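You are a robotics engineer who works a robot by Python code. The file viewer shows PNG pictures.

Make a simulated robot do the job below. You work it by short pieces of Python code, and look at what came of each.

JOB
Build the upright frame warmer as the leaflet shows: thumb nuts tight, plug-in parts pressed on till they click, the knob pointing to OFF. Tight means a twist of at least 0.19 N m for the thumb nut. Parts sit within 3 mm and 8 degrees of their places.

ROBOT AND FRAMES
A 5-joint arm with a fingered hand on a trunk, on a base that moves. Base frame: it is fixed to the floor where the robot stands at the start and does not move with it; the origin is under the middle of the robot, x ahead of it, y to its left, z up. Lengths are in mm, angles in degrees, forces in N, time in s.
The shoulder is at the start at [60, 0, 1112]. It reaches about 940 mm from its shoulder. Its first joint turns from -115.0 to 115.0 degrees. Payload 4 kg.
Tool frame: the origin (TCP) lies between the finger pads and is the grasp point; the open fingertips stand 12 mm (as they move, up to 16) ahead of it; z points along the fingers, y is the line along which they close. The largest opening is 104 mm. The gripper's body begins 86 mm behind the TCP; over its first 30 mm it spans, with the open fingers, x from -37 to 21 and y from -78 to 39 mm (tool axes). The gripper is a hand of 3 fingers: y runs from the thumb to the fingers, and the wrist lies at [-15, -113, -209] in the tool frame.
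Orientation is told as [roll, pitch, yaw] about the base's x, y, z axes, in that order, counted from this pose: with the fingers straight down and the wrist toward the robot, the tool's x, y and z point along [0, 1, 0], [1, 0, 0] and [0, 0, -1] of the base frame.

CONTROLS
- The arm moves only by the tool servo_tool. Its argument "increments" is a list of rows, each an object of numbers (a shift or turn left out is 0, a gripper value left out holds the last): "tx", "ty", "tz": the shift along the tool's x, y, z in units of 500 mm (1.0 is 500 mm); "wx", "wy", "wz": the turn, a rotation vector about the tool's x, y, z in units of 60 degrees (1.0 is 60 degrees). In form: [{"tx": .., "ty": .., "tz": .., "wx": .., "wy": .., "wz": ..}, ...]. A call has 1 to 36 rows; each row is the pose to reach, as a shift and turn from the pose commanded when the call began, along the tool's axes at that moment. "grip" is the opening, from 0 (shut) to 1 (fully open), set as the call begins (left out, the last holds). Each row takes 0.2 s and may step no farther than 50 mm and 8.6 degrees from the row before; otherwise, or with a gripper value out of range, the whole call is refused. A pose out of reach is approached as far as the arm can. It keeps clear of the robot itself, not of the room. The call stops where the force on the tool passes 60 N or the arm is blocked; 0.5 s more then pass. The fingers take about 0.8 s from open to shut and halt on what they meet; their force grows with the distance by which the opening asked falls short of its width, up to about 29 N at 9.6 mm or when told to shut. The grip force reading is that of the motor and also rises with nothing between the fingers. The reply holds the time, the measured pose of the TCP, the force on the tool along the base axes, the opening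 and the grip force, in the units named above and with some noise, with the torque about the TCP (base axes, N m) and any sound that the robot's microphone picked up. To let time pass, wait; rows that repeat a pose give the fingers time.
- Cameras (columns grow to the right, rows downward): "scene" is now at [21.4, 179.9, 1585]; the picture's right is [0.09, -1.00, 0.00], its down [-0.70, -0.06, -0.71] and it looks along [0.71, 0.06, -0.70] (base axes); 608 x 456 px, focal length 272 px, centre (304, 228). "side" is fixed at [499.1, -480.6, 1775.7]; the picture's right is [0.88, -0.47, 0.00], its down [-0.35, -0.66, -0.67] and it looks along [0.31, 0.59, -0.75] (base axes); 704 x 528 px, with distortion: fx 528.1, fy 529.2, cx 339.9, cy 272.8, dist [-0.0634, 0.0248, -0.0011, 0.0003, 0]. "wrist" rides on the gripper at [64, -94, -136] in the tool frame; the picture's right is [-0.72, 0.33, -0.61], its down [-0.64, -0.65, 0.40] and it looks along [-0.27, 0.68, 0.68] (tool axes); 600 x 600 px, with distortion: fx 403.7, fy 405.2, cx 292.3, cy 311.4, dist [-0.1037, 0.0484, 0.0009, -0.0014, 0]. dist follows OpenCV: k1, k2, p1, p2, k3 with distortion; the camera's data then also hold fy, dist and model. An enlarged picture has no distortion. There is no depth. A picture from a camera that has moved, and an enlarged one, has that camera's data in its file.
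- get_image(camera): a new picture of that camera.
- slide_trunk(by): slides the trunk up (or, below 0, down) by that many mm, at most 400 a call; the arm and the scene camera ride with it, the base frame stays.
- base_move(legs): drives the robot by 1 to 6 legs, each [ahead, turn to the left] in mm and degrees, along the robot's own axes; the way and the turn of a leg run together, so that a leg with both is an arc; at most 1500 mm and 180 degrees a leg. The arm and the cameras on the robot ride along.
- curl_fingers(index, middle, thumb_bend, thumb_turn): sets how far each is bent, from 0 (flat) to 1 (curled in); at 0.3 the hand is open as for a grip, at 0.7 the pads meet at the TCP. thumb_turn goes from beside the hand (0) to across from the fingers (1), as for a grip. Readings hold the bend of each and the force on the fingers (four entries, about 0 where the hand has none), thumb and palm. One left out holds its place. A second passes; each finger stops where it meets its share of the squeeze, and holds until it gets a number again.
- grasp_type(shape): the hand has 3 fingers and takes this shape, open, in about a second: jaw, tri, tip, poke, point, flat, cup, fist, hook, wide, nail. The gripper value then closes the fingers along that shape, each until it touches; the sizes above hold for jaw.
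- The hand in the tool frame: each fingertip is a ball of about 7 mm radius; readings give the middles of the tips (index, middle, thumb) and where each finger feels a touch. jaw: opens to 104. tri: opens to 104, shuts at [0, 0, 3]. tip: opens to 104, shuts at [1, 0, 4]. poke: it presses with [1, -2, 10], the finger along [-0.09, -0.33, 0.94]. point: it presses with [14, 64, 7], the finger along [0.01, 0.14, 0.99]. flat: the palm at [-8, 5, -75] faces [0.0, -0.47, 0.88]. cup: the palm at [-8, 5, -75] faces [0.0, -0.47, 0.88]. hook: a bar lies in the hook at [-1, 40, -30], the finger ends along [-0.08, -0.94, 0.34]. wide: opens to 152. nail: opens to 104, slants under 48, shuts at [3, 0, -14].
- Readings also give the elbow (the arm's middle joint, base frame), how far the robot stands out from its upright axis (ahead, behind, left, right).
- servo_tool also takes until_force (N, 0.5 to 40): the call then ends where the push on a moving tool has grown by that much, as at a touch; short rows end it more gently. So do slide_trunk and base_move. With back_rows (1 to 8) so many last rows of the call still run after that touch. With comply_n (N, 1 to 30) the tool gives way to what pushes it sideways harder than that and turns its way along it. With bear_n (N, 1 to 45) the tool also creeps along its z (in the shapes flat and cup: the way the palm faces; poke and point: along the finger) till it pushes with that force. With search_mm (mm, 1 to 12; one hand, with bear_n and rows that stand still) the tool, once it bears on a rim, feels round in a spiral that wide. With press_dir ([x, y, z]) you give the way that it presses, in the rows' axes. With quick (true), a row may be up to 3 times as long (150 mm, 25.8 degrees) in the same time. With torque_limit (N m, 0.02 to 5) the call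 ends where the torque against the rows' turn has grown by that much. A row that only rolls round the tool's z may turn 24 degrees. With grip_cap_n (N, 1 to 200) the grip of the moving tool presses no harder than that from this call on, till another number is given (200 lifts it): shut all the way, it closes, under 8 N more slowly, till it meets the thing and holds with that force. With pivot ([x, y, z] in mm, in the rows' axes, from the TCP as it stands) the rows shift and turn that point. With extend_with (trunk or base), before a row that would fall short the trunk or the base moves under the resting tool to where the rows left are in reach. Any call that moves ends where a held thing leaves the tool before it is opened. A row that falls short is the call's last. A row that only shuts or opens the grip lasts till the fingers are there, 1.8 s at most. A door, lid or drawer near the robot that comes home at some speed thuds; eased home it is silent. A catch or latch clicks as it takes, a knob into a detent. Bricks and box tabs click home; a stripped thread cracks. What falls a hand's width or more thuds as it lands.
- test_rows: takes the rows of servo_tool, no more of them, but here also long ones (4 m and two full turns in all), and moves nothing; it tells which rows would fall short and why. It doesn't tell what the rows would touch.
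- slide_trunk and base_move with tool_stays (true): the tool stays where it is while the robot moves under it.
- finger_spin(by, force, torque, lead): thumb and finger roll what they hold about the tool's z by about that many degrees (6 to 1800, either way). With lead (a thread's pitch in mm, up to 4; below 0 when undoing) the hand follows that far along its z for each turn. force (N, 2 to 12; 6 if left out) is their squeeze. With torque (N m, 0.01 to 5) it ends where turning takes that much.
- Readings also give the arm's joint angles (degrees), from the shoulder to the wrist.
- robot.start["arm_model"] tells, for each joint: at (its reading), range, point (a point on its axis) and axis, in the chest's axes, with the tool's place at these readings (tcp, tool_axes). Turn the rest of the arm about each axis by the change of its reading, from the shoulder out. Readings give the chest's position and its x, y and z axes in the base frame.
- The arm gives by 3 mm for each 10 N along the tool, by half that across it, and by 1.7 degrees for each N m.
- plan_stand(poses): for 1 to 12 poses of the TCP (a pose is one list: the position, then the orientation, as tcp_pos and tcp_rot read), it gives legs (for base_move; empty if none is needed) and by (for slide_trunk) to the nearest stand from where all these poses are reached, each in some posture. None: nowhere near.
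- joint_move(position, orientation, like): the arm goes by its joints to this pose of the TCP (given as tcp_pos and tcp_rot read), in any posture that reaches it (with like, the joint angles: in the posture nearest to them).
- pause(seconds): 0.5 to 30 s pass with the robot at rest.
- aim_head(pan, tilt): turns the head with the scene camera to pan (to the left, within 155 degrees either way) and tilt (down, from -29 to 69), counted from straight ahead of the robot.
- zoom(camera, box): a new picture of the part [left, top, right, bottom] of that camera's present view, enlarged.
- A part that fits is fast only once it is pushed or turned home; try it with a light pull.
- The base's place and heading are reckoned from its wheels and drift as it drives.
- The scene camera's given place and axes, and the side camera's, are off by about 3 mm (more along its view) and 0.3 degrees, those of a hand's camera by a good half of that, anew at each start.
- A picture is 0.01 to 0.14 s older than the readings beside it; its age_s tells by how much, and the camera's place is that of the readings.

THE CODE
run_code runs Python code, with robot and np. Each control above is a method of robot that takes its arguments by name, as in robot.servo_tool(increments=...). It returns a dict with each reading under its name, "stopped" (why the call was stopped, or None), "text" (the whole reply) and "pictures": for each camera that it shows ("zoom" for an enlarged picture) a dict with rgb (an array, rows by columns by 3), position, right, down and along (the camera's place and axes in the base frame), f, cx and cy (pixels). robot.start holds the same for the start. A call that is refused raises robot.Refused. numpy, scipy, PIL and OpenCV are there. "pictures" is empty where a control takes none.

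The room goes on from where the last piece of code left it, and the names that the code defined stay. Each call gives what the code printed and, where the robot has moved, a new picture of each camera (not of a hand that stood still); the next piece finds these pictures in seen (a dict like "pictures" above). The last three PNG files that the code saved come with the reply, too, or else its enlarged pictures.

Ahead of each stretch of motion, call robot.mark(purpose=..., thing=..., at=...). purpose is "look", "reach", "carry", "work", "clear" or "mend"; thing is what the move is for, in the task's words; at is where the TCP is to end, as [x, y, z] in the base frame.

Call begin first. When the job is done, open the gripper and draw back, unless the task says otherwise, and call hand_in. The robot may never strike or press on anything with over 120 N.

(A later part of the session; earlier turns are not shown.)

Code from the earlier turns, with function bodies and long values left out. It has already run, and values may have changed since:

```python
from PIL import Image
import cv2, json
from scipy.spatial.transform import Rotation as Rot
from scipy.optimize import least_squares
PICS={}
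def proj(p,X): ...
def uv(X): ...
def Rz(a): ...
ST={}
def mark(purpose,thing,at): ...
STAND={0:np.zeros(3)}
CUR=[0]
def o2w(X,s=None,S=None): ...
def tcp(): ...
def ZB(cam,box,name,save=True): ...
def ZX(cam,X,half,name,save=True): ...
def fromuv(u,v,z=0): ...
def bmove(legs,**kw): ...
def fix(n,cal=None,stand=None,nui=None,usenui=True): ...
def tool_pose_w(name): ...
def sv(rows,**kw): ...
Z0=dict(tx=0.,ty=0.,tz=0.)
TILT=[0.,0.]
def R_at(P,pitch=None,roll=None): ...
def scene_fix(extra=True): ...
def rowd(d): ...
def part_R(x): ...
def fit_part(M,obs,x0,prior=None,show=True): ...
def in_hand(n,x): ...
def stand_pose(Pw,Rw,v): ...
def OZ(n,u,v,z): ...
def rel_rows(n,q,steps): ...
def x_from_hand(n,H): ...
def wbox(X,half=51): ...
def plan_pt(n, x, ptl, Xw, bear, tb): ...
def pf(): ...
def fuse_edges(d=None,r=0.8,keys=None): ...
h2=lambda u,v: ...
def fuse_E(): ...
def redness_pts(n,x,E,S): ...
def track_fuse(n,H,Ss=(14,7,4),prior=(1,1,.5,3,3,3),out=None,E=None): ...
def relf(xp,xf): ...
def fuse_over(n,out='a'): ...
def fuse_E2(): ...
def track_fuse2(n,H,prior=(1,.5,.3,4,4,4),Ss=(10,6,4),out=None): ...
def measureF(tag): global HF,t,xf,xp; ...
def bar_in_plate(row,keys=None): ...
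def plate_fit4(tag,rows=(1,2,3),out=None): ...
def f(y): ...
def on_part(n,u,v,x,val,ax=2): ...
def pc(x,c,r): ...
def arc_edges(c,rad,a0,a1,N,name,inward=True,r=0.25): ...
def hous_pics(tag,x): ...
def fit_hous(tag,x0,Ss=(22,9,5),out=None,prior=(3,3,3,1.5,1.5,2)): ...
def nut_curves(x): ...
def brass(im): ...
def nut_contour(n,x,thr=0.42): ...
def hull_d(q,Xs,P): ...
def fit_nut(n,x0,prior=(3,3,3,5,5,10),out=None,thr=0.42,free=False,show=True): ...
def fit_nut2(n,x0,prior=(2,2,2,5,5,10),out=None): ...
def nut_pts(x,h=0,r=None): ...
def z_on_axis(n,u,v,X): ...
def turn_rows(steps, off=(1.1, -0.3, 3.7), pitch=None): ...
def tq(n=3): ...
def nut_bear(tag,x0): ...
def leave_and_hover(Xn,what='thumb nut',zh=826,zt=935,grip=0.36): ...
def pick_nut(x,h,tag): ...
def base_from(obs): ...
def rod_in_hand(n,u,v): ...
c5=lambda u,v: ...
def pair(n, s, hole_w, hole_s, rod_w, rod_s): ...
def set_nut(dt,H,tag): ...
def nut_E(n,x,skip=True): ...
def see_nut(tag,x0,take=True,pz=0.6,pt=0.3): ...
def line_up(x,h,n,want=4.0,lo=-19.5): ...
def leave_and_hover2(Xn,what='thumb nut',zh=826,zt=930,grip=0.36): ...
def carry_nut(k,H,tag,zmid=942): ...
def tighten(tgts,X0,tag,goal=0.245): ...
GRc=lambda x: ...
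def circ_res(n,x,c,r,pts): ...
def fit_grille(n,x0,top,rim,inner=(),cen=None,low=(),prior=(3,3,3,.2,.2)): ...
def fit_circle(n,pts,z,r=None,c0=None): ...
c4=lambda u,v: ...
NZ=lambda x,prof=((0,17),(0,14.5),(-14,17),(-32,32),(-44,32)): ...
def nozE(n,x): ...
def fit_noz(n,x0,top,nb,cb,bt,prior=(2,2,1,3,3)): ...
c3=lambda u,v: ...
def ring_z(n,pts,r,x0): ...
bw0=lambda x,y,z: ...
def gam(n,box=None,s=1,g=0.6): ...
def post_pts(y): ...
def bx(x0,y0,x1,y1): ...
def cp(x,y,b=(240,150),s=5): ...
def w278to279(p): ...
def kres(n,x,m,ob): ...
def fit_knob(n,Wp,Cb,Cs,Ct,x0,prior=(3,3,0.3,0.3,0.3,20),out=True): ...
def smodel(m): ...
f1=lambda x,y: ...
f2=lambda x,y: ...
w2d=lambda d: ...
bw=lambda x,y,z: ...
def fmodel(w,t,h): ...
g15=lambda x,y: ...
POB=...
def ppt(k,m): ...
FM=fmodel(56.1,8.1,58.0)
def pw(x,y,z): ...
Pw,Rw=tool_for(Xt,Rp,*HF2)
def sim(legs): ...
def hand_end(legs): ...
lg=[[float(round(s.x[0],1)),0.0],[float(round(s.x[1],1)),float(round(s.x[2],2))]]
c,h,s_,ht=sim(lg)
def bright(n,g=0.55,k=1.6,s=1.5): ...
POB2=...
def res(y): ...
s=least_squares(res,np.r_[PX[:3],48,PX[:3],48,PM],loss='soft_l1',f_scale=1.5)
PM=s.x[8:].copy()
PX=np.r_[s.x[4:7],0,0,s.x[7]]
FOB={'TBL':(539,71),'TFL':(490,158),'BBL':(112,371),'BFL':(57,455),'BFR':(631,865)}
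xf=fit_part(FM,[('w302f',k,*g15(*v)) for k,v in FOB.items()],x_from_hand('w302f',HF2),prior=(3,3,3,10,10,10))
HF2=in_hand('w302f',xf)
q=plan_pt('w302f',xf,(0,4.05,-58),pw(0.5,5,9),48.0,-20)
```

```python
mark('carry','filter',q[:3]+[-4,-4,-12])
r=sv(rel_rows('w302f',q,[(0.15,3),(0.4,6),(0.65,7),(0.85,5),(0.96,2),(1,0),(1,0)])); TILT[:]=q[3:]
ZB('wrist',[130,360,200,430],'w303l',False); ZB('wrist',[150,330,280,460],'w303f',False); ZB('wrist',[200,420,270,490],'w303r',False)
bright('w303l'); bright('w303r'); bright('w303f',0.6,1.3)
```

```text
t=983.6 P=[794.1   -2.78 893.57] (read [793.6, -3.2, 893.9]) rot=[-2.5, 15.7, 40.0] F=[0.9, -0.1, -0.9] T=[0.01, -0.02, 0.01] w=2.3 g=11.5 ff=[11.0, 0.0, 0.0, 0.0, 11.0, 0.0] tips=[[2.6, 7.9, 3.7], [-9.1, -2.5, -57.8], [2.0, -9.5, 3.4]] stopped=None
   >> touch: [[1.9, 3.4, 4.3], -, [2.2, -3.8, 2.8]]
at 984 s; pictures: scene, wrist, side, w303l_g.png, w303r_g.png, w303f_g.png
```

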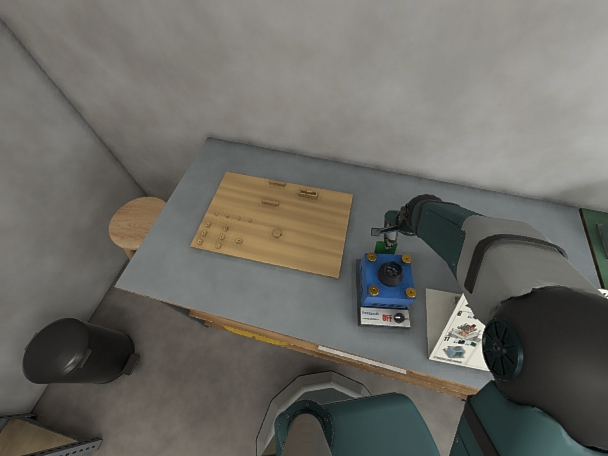

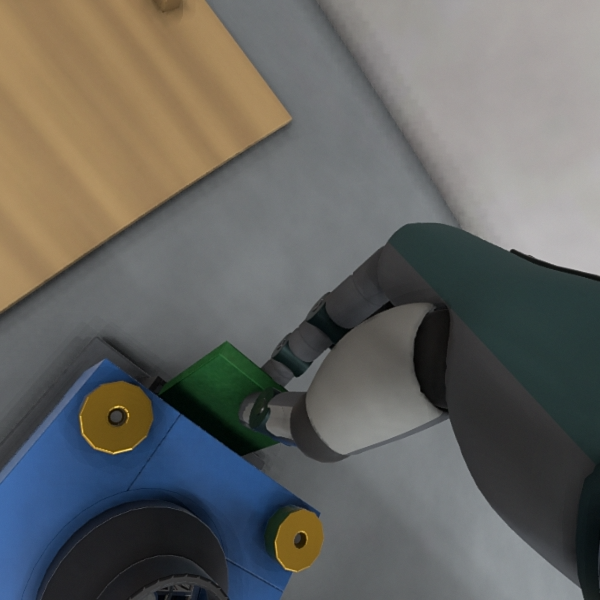

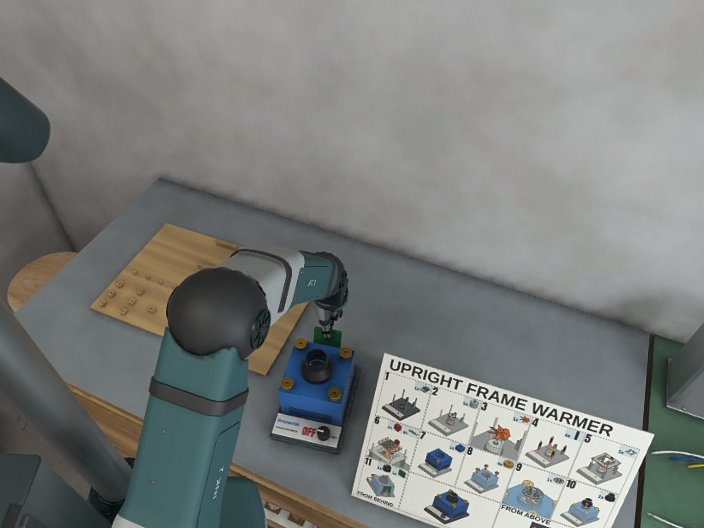

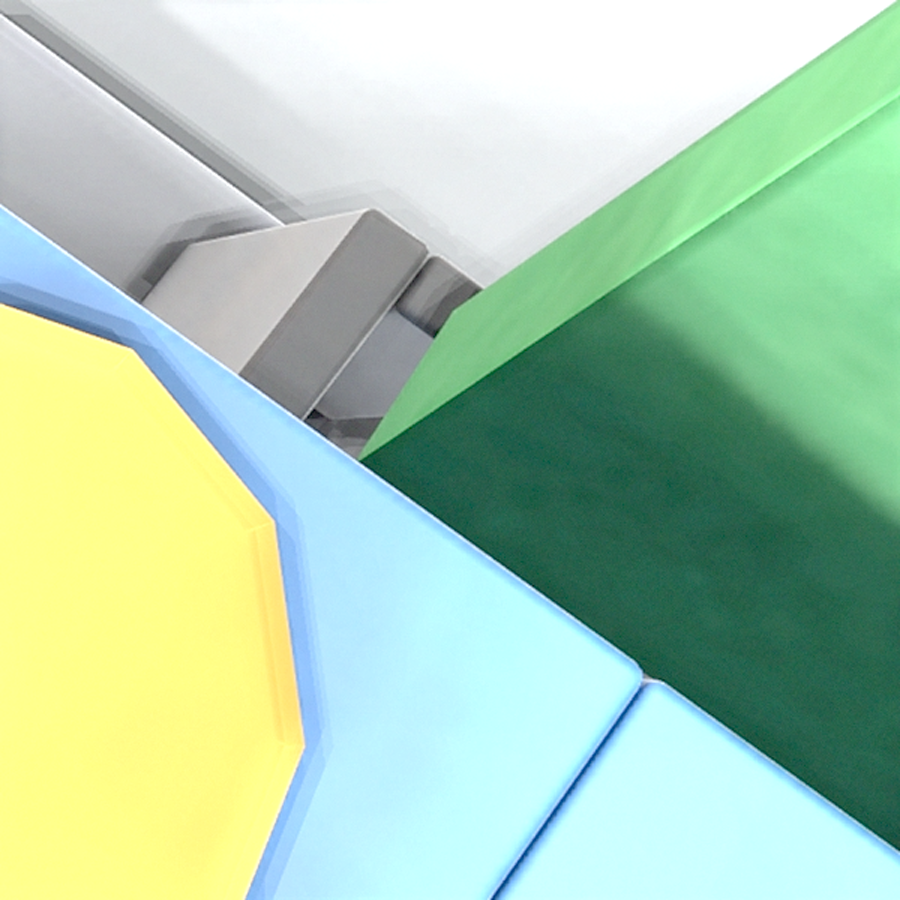

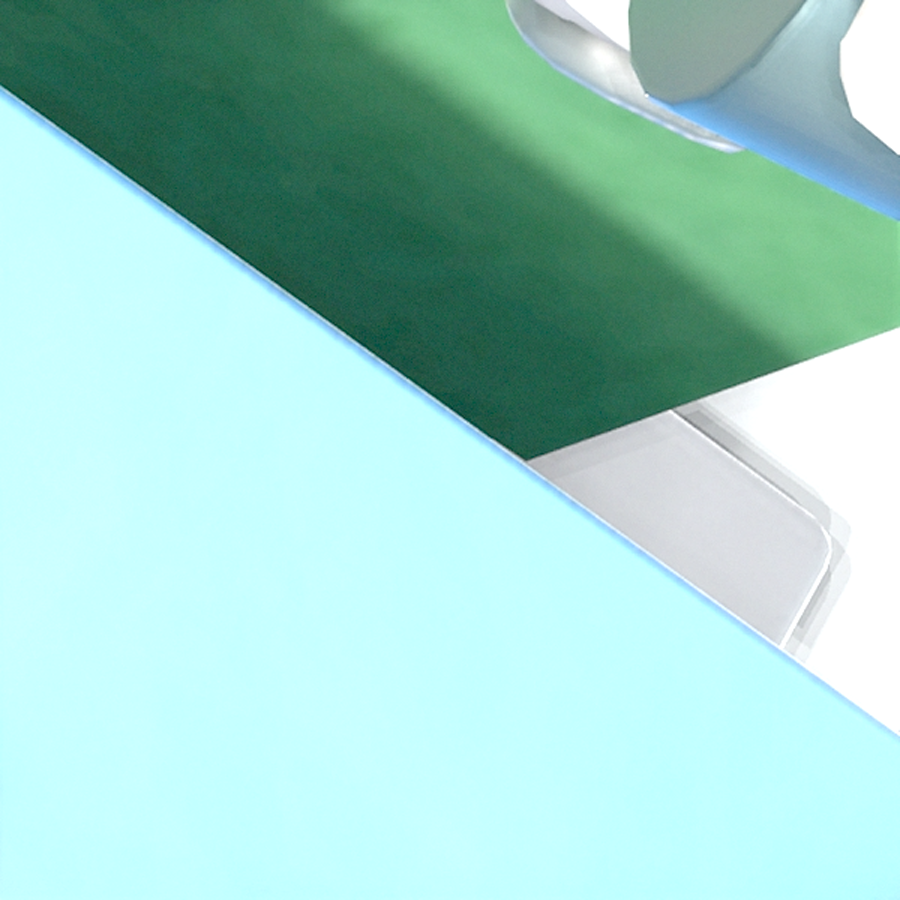

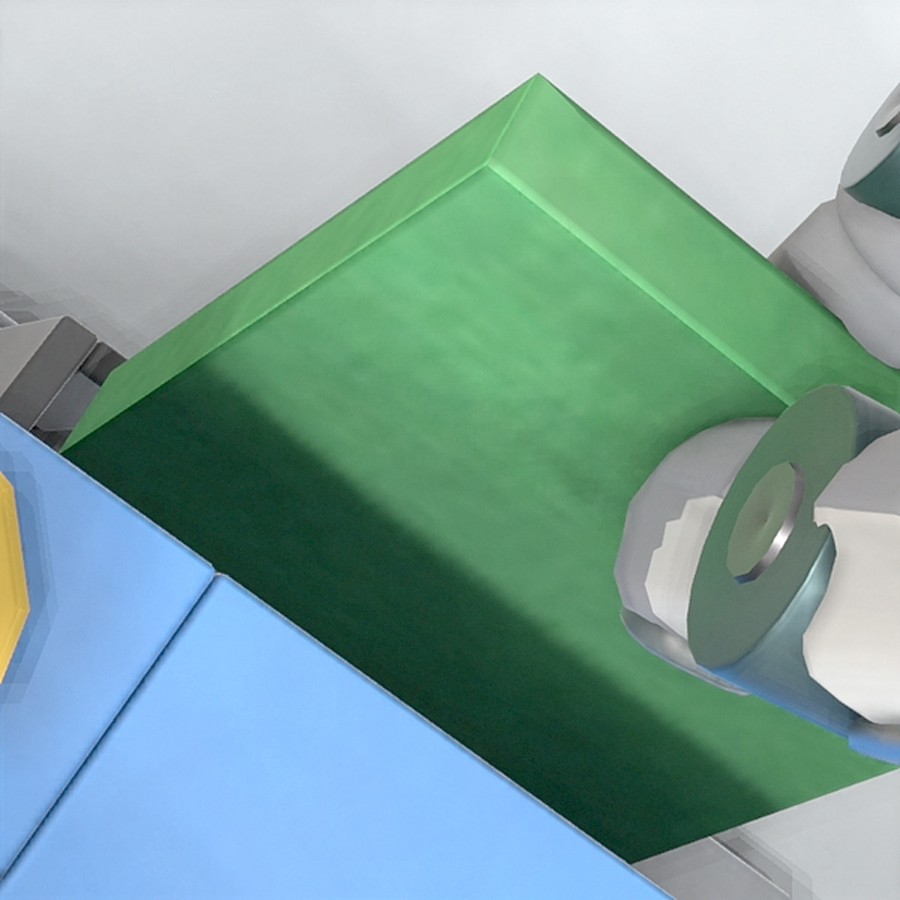

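```python
def post_fit(n,obs,z0=827.2,b0=47.9):
    def res(y):
        R=Rz(y[3]-90); return np.r_[np.concatenate([proj(fix(n),y[:3]+R@ppt(k,PM))-g15(u,v) for k,u,v in obs])/1.5,(y[2]-z0)/0.7,(y[3]-b0)/0.3]
    s=least_squares(res,np.r_[PX[:3],b0]); print('posts',s.x.round(2),s.fun.round(1)); return np.r_[s.x[:3],0,0,s.x[3]]
def rel_post(xf,px):
    R=Rz(90-px[5]); Rf=part_R(xf)
    print({k:(R@(xf[:3]+Rf@np.array(FM[k])-px[:3])).round(2) for k in ('BBL','BFL','BBR','BFR')},'lean',round(-xf[3],1),'right-down',round(xf[4],1),'yaw',round(xf[5]-px[5],1))
PX=post_fit('w303l',[((-1,'o','B',1),371,206),((-1,'i','B',1),431,252),((-1,'i','b',1),395,303),((-1,'o','B',0),190,243)])
xf=x_from_hand('w303l',HF2); rel_post(xf,PX)
print(proj(fix('w303l'),xf[:3]+part_R(xf)@np.array(FM['BBL']))*1.5+.25)
e=OZ('w303r',*g15(898,735),880.7)-OZ('w303l',*g15(2,208),880.7); print('housing bearing',np.degrees(np.arctan2(e[1],e[0]))+90, Rz(90-PX[5])@(OZ('w303l',*g15(360,460),880.7)-PX[:3]))
```

```text
posts [761.96  73.99 827.13  47.98] [-0.1 -0.3  1.1 -0.1 -1.4  1.4  0.4 -1.2 -0.1  0.3]
{'BBL': array([-28.15,   4.32,   9.42]), 'BFL': array([-28.17,  -3.27,  12.23]), 'BBR': array([27.95,  4.44, 10.16]), 'BFR': array([27.93, -3.15, 12.97])} lean 20.3 right-down -0.8 yaw -0.0
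[455.61 310.12]
housing bearing 47.98170176176668 [-36.32  -9.01  53.57]
at 984 s; pictures: none, as the robot has not moved
```

```python
q=plan_pt('w303l',xf,(0,4.05,-58),pw(0.0,3.2,2.2),PX[5],-18)
r=sv(rel_rows('w303l',q,[(0.4,0),(0.8,0),(1,0),(1,0)])); TILT[:]=q[3:]
ZB('wrist',[130,360,200,430],'w304l',False); ZB('wrist',[150,330,280,460],'w304f',False)
bright('w304l'); bright('w304f',0.6,1.3)
```

```text
tcp [791.3  -4.9 886.6] shift [-2.8 -2.1 -7. ] roll,pitch [-2.77 13.45] part right-down -1.02
t=984.5 P=[792.54  -4.56 886.52] (read [791.6, -4.5, 886.5]) rot=[-2.7, 13.2, 39.7] F=[-1.0, -0.1, 0.0] T=[0.02, -0.02, 0.03] w=2.3 g=11.2 ff=[11.0, 0.0, 0.0, 0.0, 10.9, 0.1] tips=[[2.6, 7.9, 3.7], [-9.1, -2.5, -57.8], [2.0, -9.5, 3.4]] stopped=None
   >> touch: [[2.2, 4.5, 4.2], -, [1.7, -3.9, 2.9]]
at 985 s; pictures: scene, wrist, side, w304l_g.png, w304f_g.png
```

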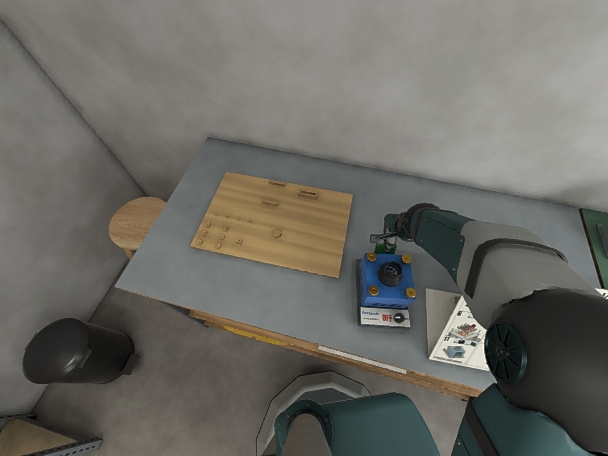

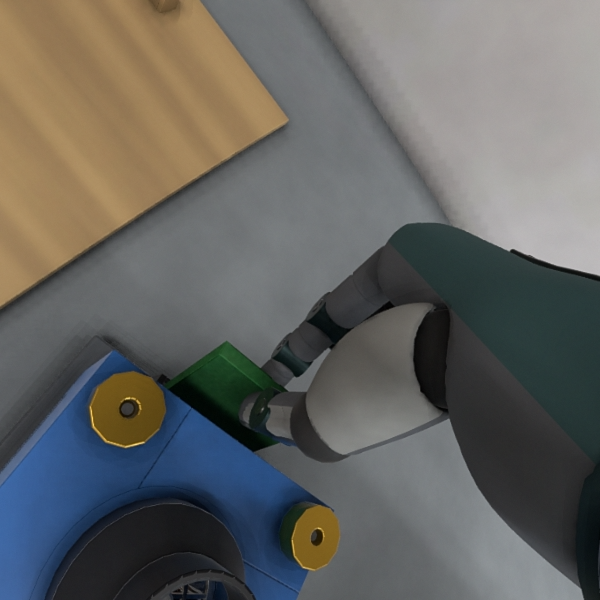

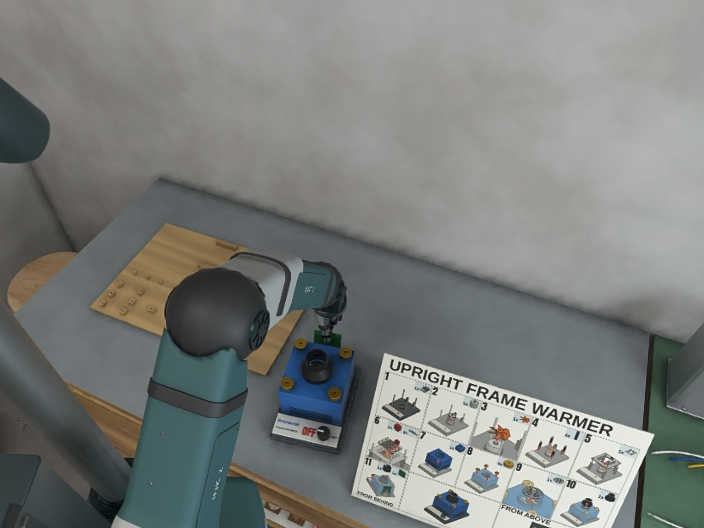

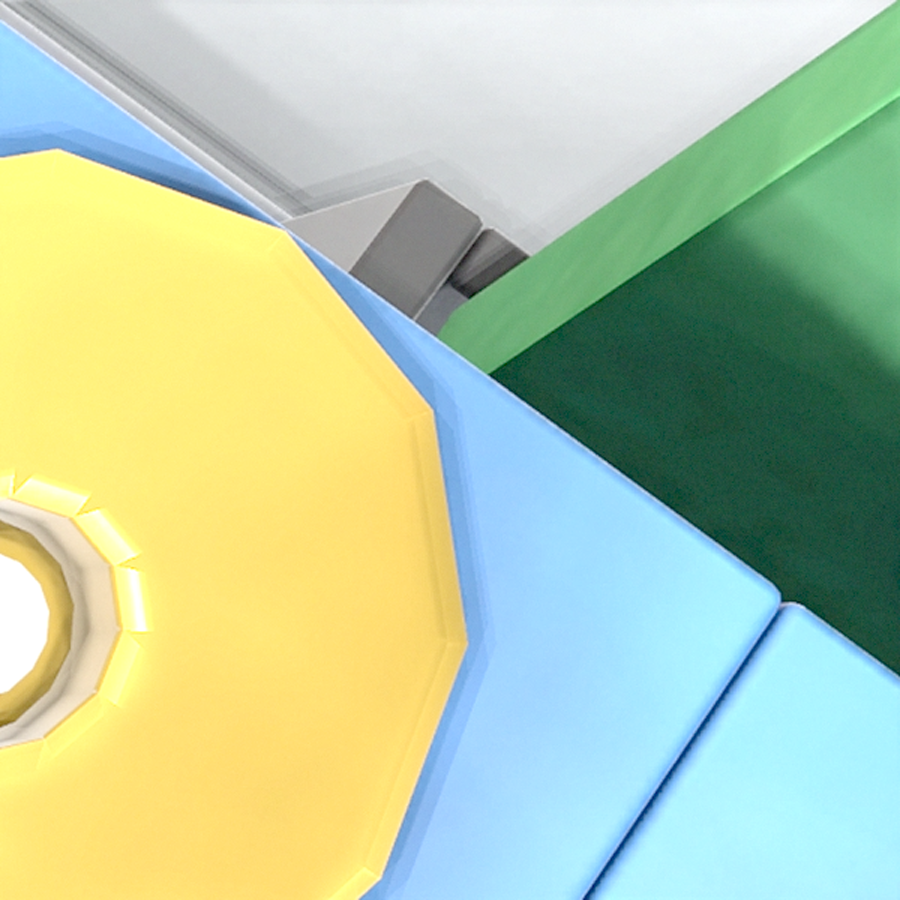

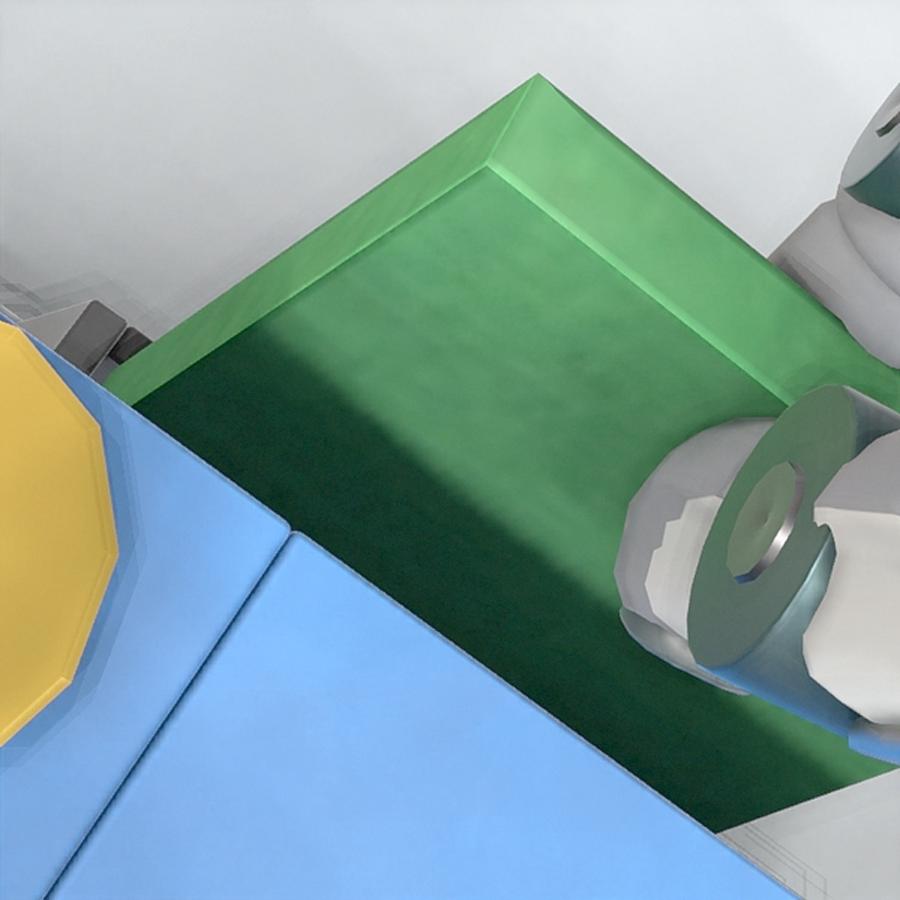

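```python
PX=post_fit('w304l',[((-1,'o','B',1),425,177),((-1,'i','B',1),486,224),((-1,'i','b',1),448,277)],b0=48.0)
xf=x_from_hand('w304l',HF2); rel_post(xf,PX)
e=OZ('w304f',*g15(798,898),880.7)-OZ('w304l',*g15(2,22),880.7); print('housing bearing',np.degrees(np.arctan2(e[1],e[0]))+90, Rz(90-PX[5])@(OZ('w304l',*g15(490,374),880.7)-PX[:3]))
P,R=tool_pose_w('w304l'); 
for nm,t in (('index',(2.6,7.9-0.7,5.4)),('thumb',(2.0,-9.5-0.7,5.1))): print(nm,(Rz(90-PX[5])@(P+R@np.array(t)-PX[:3])).round(1))
```

```text
posts [763.01  74.61 827.06  48.01] [-0.4 -0.7  1.  -0.2 -0.6  0.9 -0.2  0. ]
{'BBL': array([-27.84,   3.41,   1.61]), 'BFL': array([-27.88,  -4.3 ,   4.08]), 'BBR': array([28.25,  3.47,  2.69]), 'BFR': array([28.21, -4.24,  5.15])} lean 17.7 right-down -1.1 yaw -0.1
housing bearing 48.10160075316908 [-36.38  -9.21  53.64]
index [-0.9 22.5 52.4]
thumb [-0.6  5.6 56.7]
at 985 s; pictures: none, as the robot has not moved
```

```python
p2o=lambda x,y,z: w2d(Rz(PX[5]-90)@np.array([x,y,z],float))
mark('work','filter',tcp()+p2o(-0.3,-4,-7))
rows=[rowd(p2o(-0.35,y,-z)) for y,z in ((0,1.2),(0,2.4),(0.2,3.4),(0.4,4.4),(0.4,5.5))]
r=sv(rows,until_force=2)
ZB('wrist',[130,340,200,410],'w305l',False); ZB('wrist',[150,330,280,460],'w305f',False)
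bright('w305l'); bright('w305f',0.6,1.3)
```

```text
t=985.9 P=[791.63  -5.52 880.77] (read [790.6, -4.4, 881.7]) rot=[-2.6, 13.2, 39.9] F=[0.1, -0.1, -0.5] T=[0.05, -0.01, 0.0] w=2.3 g=11.1 ff=[11.1, 0.0, 0.1, 0.0, 11.0, 0.0] tips=[[2.6, 7.9, 3.7], [-9.1, -2.5, -57.8], [2.0, -9.5, 3.4]] stopped=None
   >> touch: [[1.8, 4.3, 3.3], -, [2.5, -3.9, 3.0]]
at 986 s; pictures: scene, wrist, side, w305l_g.png, w305f_g.png
```

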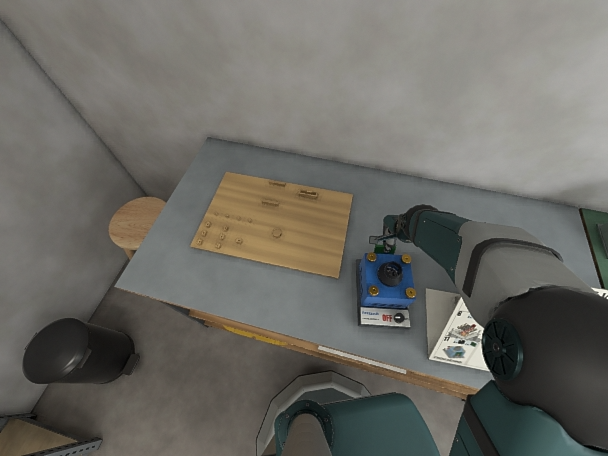

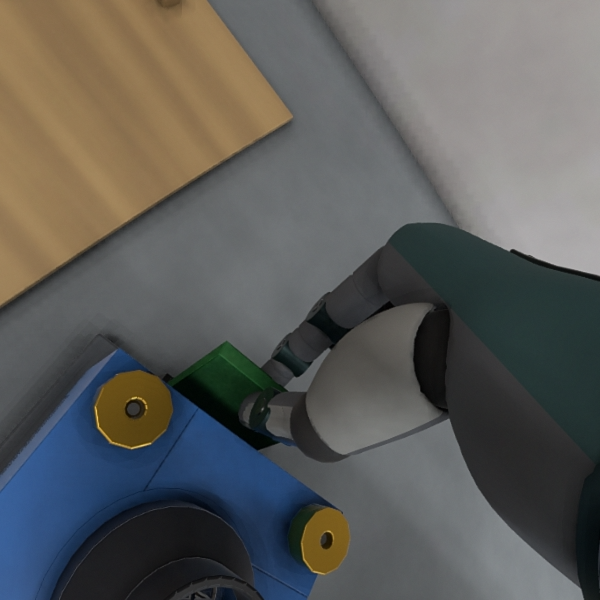

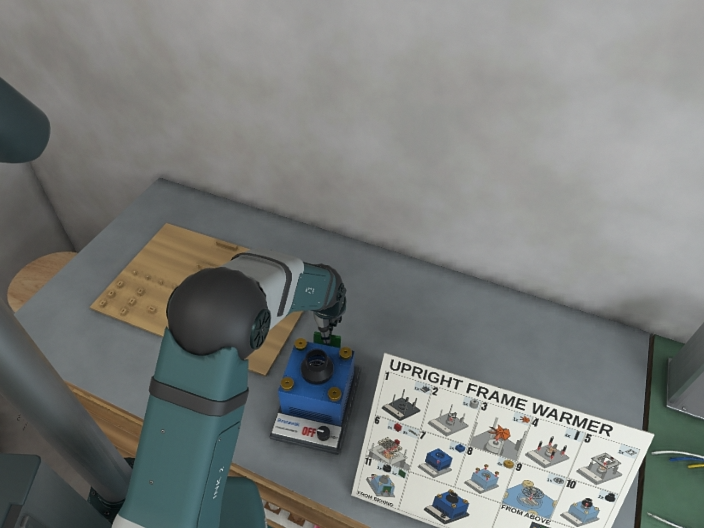

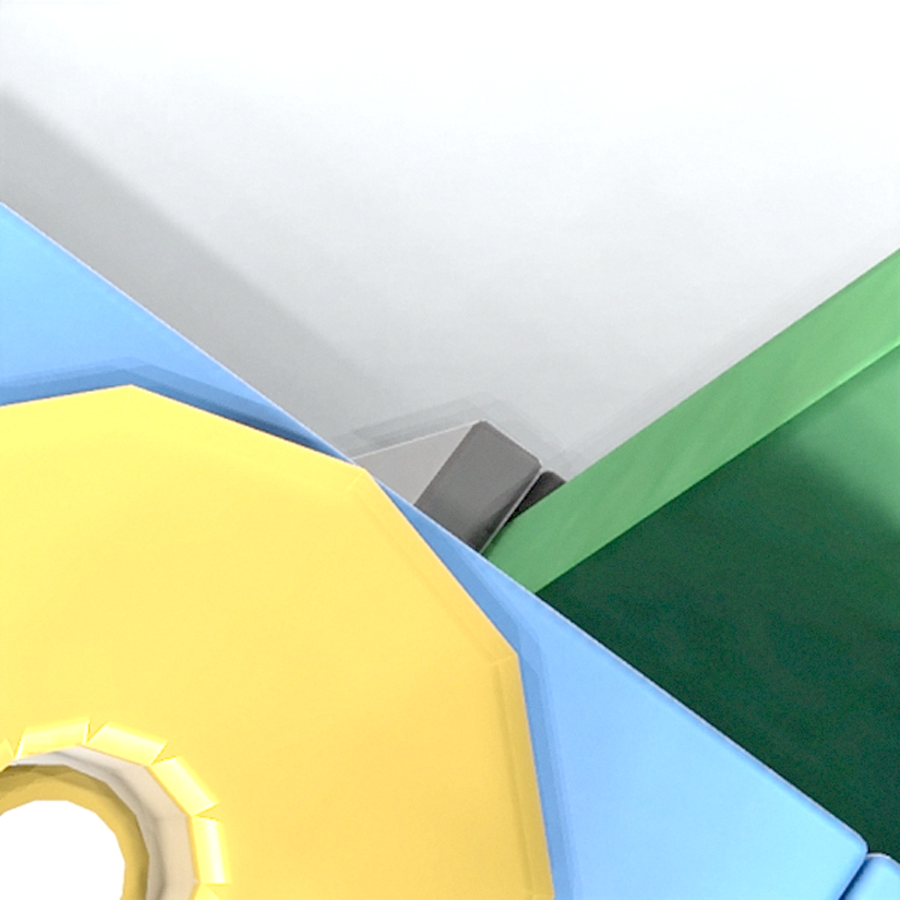

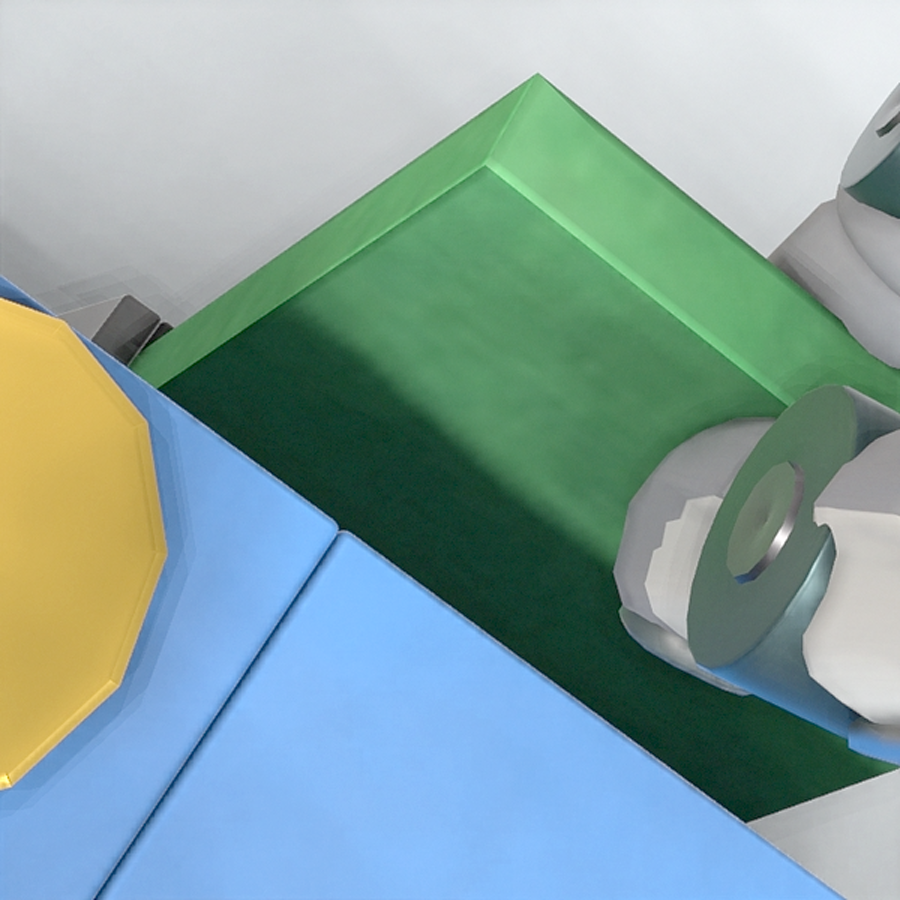

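```python
PX=post_fit('w305l',[((-1,'o','B',1),482,418),((-1,'i','B',1),544,466)],b0=48.0)
xf=x_from_hand('w305l',HF2); rel_post(xf,PX)
print(Rz(90-PX[5])@(OZ('w305l',*g15(537,594),880.7)-PX[:3]))
def tips_post(n):
    P,R=tool_pose_w(n); T=np.array(ST['fingertips'],float)
    for nm,t in zip(('index','middle','thumb'),T): print('  ',nm,(Rz(90-PX[5])@(P+R@(t+[0,-0.7,1.7])-PX[:3])).round(1))
tips_post('w305l')
ZX('side',o2w(tcp())-[0,0,5],22,'s305'); ZX('scene',o2w(tcp())-[0,0,5],16,'c305')
```

```text
posts [762.84  73.29 827.13  47.99] [-0.8 -0.3  0.8  0.3 -0.1 -0. ]
{'BBL': array([-28.49,   3.14,  -4.2 ]), 'BFL': array([-28.53,  -4.57,  -1.73]), 'BBR': array([27.6 ,  3.2 , -3.12]), 'BFR': array([27.56, -4.52, -0.65])} lean 17.8 right-down -1.1 yaw -0.1
[-37.62  -9.1   53.57]
   index [-1.5 22.3 46.6]
   middle [  7.2  26.2 109.4]
   thumb [-1.3  5.4 50.9]
at 986 s; pictures: s305.png, c305.png
```

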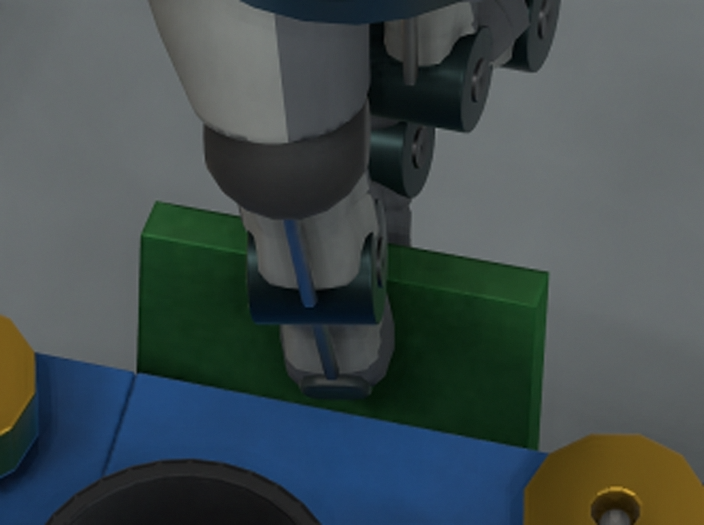

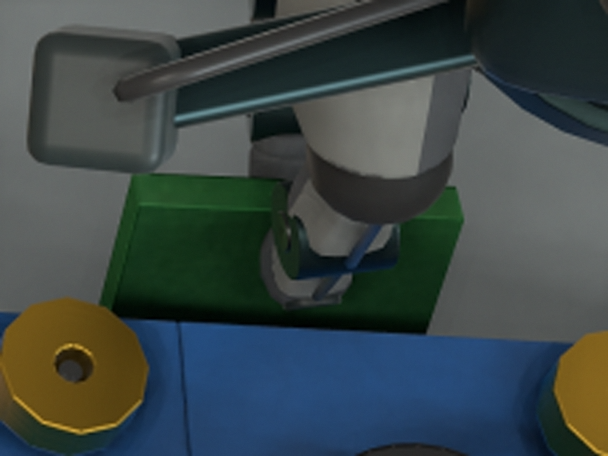

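```python
def pose_rows(steps,off):
    # steps: (pitch, shift in the post frame); the tool point off goes by that shift
    P0=tcp(); Ra=R_at(P0); X=P0+Ra@np.array(off,float); rows=[]
    for pt,d in steps:
        P=P0.copy()
        for i in range(4): Rb=R_at(P,pitch=pt,roll=TILT[0]); P=X+p2o(*d)-Rb@np.array(off,float)
        t=Ra.T@(P-P0)/500; w=np.degrees(Rot.from_matrix(Ra.T@Rb).as_rotvec())/60
        rows.append(dict(tx=float(t[0]),ty=float(t[1]),tz=float(t[2]),wx=float(w[0]),wy=float(w[1]),wz=float(w[2])))
    return rows
p0=TILT[1]
r=sv(pose_rows([(p0-1.5,(0.1,-0.4,-0.2)),(p0-2.7,(0.2,-1.2,-0.7)),(p0-2.7,(0.2,-1.2,-1.5)),(p0-2.7,(0.2,-1.2,-2.3)),(p0-2.7,(0.2,-1.2,-3.0))],(2.2,0,3.5)),until_force=1.5); TILT[1]=p0-2.7
ZB('wrist',[130,340,200,410],'w306l',False); ZB('wrist',[150,330,280,460],'w306f',False)
bright('w306l'); bright('w306f',0.6,1.3); ZX('side',o2w(tcp())-[0,0,5],22,'s306')
```

```text
t=987.5 P=[791.42  -5.43 879.97] (read [791.7, -5.8, 879.1]) rot=[-2.6, 10.3, 39.0] F=[0.1, -0.1, -0.2] T=[0.0, 0.0, -0.03] w=2.3 g=11.6 ff=[11.0, 0.0, 0.0, 0.0, 11.6, 0.0] tips=[[2.6, 7.9, 3.7], [-9.1, -2.5, -57.8], [1.5, -9.0, 3.1]] stopped=stopped in row 5: the force on the tool changed by as much as was asked; the commanded pose now lies on the row's line, as far along as the tool got
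   >> touch: [[1.6, 4.3, 3.2], -, [2.1, -4.0, 3.3]]
   >> stopped in row 5: the force on the tool changed by as much as was asked; the commanded pose now lies on the row's line, as far along as the tool got
at 988 s; pictures: scene, wrist, side, w306l_g.png, w306f_g.png, s306.png
```

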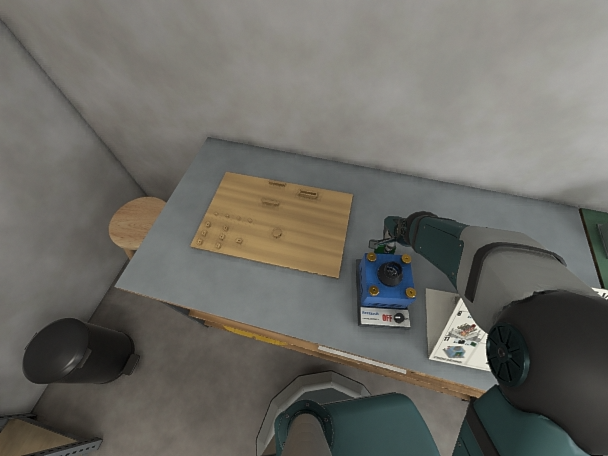

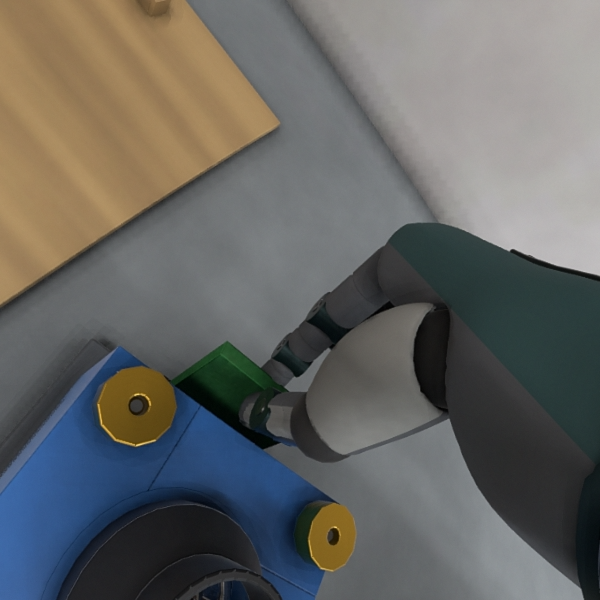

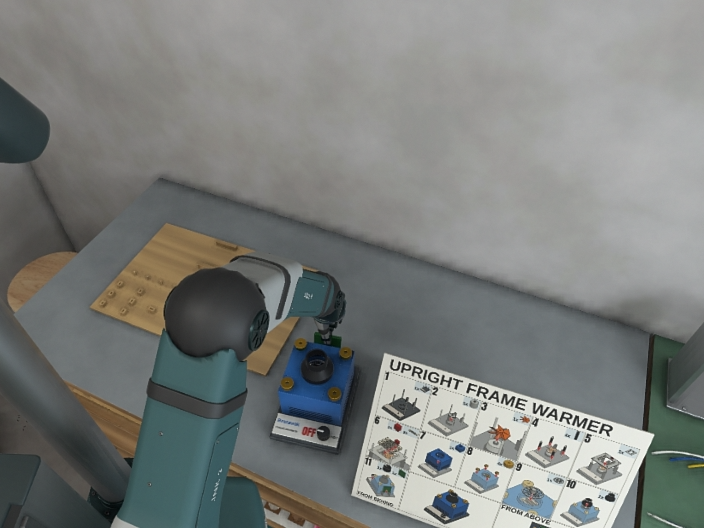

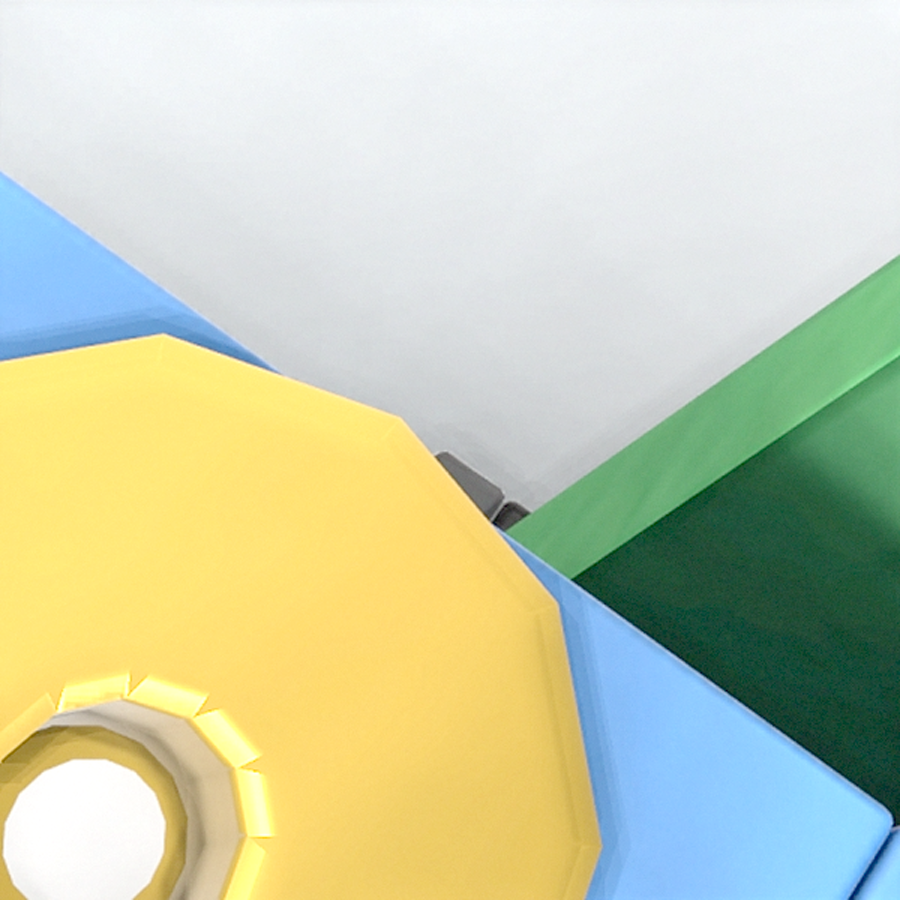

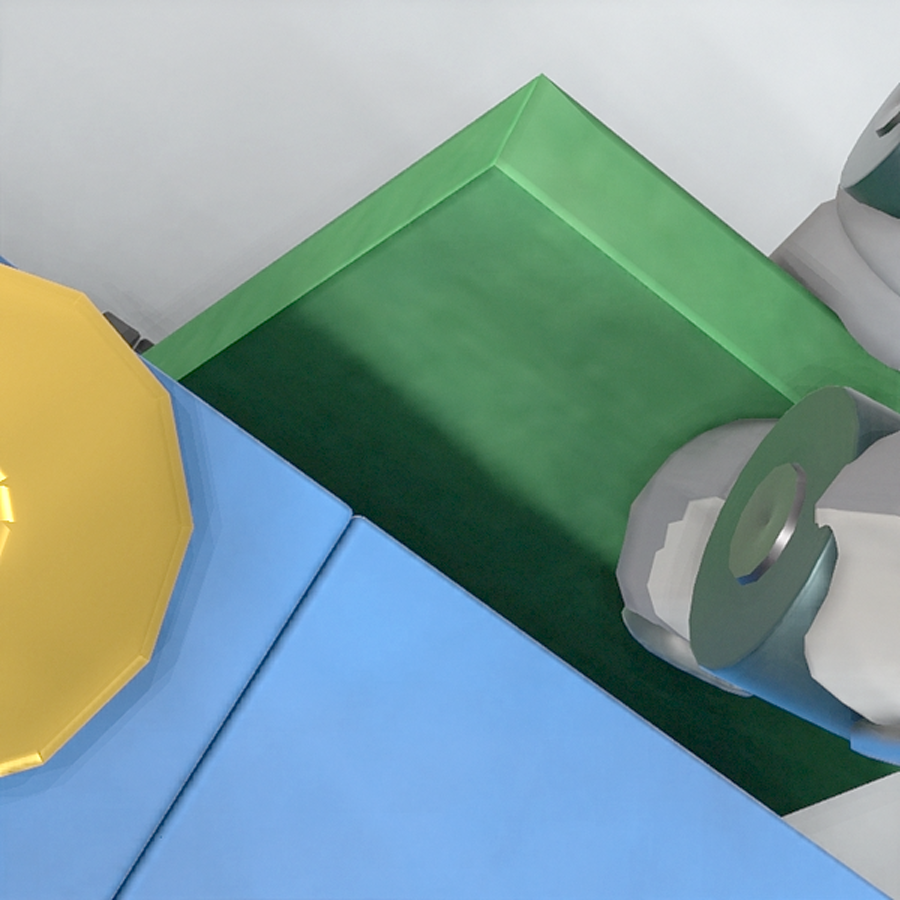

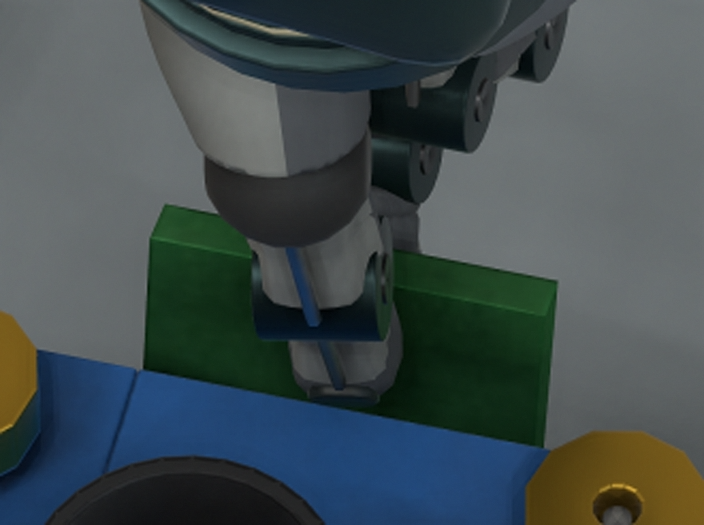

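```python
PX=post_fit('w306l',[((-1,'o','B',1),445,448),((-1,'i','B',1),507,497)],b0=48.0)
def line_res(n,x,a,b,p):
    R=part_R(x); A=proj(fix(n),x[:3]+R@np.array(FM[a])); B=proj(fix(n),x[:3]+R@np.array(FM[b])); e=(B-A)/np.linalg.norm(B-A); d=np.array(p)-A; return e[0]*d[1]-e[1]*d[0]
def fit_filter(n,pts,lines,x0,prior=(1,1,0.7,5,5,5)):
    def res(x):
        R=part_R(x)
        return np.r_[np.concatenate([proj(fix(n),x[:3]+R@np.array(FM[k]))-g15(*v) for k,v in pts.items()]),[line_res(n,x,a,b,g15(*p)) for a,b,p in lines],(x-x0)/np.array(prior)]
    s=least_squares(res,x0,loss='soft_l1',f_scale=1.5); print('filter px',s.fun.round(1)); return s.x
x305=fit_filter('w305f',{'TBL':(538,73),'TFL':(487,163)},[('TBL','BBL',(150,345)),('TFL','BFL',(160,388)),('TFR','BFR',(748,822)),('TFR','BFR',(898,770)),('TBL','TBR',(840,322)),('TFL','TFR',(788,403))],x_from_hand('w305f',HF2)); H305=in_hand('w305f',x305); print(H305[0].round(2),H305[1].round(3))
xf=fit_filter('w306f',{'TBL':(542,73),'TFL':(495,163)},[('TBL','BBL',(145,352)),('TFL','BFL',(180,379)),('TFR','BFR',(785,815)),('TFR','BFR',(898,772)),('TBL','TBR',(840,325)),('TFL','TFR',(797,402))],x_from_hand('w306f',HF2)); print(in_hand('w306f',xf)[0].round(2),in_hand('w306f',xf)[1].round(3))
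rel_post(xf,PX); tips_post('w306l'); print(Rz(90-PX[5])@(OZ('w306l',*g15(571,578),880.7)-PX[:3]))
for n,c in (('s305',[(156,201),(549,272),(142,233),(535,307),(135,373)]),('s306',[(166,205),(557,281),(151,237),(544,316),(138,370)])):
    print(n,[(Rz(90-48)@(OZ(n,*p,878)-OZ(n,*c[-1],880.7))).round(1) for p in c[:4]])
for j in robot.start['arm_model']['joints'] if 'joints' in robot.start['arm_model'] else [robot.start['arm_model']]: print(j)
```

```text
posts [762.51  74.65 827.12  47.96] [-1.1  0.1  1.1 -0.1 -0.1 -0.1]
filter px [ 0.1 -0.6  0.1  0.8  0.2 -0.5  1.3 -1.2  1.1 -1.2 -0.1 -0.2 -0.4 -0.1  0.1  0. ]
[2.17 0.57 0.94] [[-1.    0.02 -0.03]
 [ 0.02  1.    0.09]
 [ 0.03  0.09 -1.  ]]
filter px [-0.3 -0.2  0.4  0.3 -0.2 -0.1  1.1 -0.7  3.  -2.2  0.3 -0.1 -0.8 -0.6  0.3  0.1]
[1.97 0.91 1.14] [[-1.    0.03 -0.05]
 [ 0.03  0.99  0.14]
 [ 0.05  0.13 -0.99]]
{'BBL': array([-28.9 ,   2.26,  -4.65]), 'BFL': array([-28.91,  -5.44,  -2.13]), 'BBR': array([27.2 ,  2.06, -5.17]), 'BFR': array([27.19, -5.64, -2.65])} lean 18.1 right-down 0.5 yaw -0.1
   index [-0.5 21.7 46.1]
   middle [  8.3  22.4 109. ]
   thumb [ 0.   5.2 49.8]
[-36.84  -9.09  53.58]
s305 [array([-5.5, 30. , -2.7]), array([50.2, 31.3, -2.7]), array([-5.9, 24.3, -2.7]), array([49.7, 25.2, -2.7])]
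s306 [array([-4.2, 29.1, -2.7]), array([51.4, 29.5, -2.7]), array([-4.8, 23.4, -2.7]), array([51. , 23.5, -2.7])]
{'at': [33.68, 28.24, 0.0, 95.29, 0.0, 19.47, 0.57], 'range': [[-112.0, 112.0], [-18.0, 155.0], [0.0, 0.0], [2.0, 147.0], [0.0, 0.0], [-115.0, 115.0], [-172.0, 172.0]], 'point': [[60.0, 0.0, -99.9], [60.0, 0.0, 0.1], [100.1, -26.7, 89.8], [221.0, -107.3, 281.4], [316.9, -171.2, 249.8], [484.2, -282.7, 116.7], [519.2, -306.0, 60.7]], 'axis': [[0.0, 0.0, -1.0], [0.5545, 0.8322, 0.0], [0.0, 0.0, 0.0], [0.5545, 0.8322, 0.0], [0.0, 0.0, 0.0], [0.5545, 0.8322, 0.0], [0.5008, -0.3337, -0.7986]], 'slides': [False, False, False, False, False, False, False], 'tcp': [587.3, -332.8, -92.5], 'tool_axes': [[0.5611, 0.8277, 0.0059], [0.8278, -0.5611, 0.0], [0.0034, 0.0049, -1.0]]}
at 988 s; pictures: none, as the robot has not moved
```

```python
r=sv([Z0]*3,grip=0.11)
ZB('wrist',[150,330,280,460],'w307f',False); bright('w307f',0.6,1.3); ZX('side',pw(0,12,45),22,'s307'); tips_post('w307f')
```

```text
t=988.9 P=[791.58  -5.28 879.61] (read [791.7, -5.6, 878.7]) rot=[-2.6, 10.3, 39.0] F=[0.4, -0.5, 0.2] T=[0.0, 0.0, -0.02] w=8.3 g=0.0 ff=[0.0, 0.0, 0.0, 0.0, 0.1, 0.0] tips=[[0.9, 12.6, 4.2], [-9.1, -3.6, -49.4], [1.3, -13.3, 3.4]] stopped=None
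   >> mean force: [-0.1, 0.05, 0.28]
   index [ 1.3 26.5 44.5]
   middle [  8.6  20.  100.5]
   thumb [ 0.1  1.1 49.9]
at 989 s; pictures: scene, wrist, side, w307f_g.png, s307.png
```

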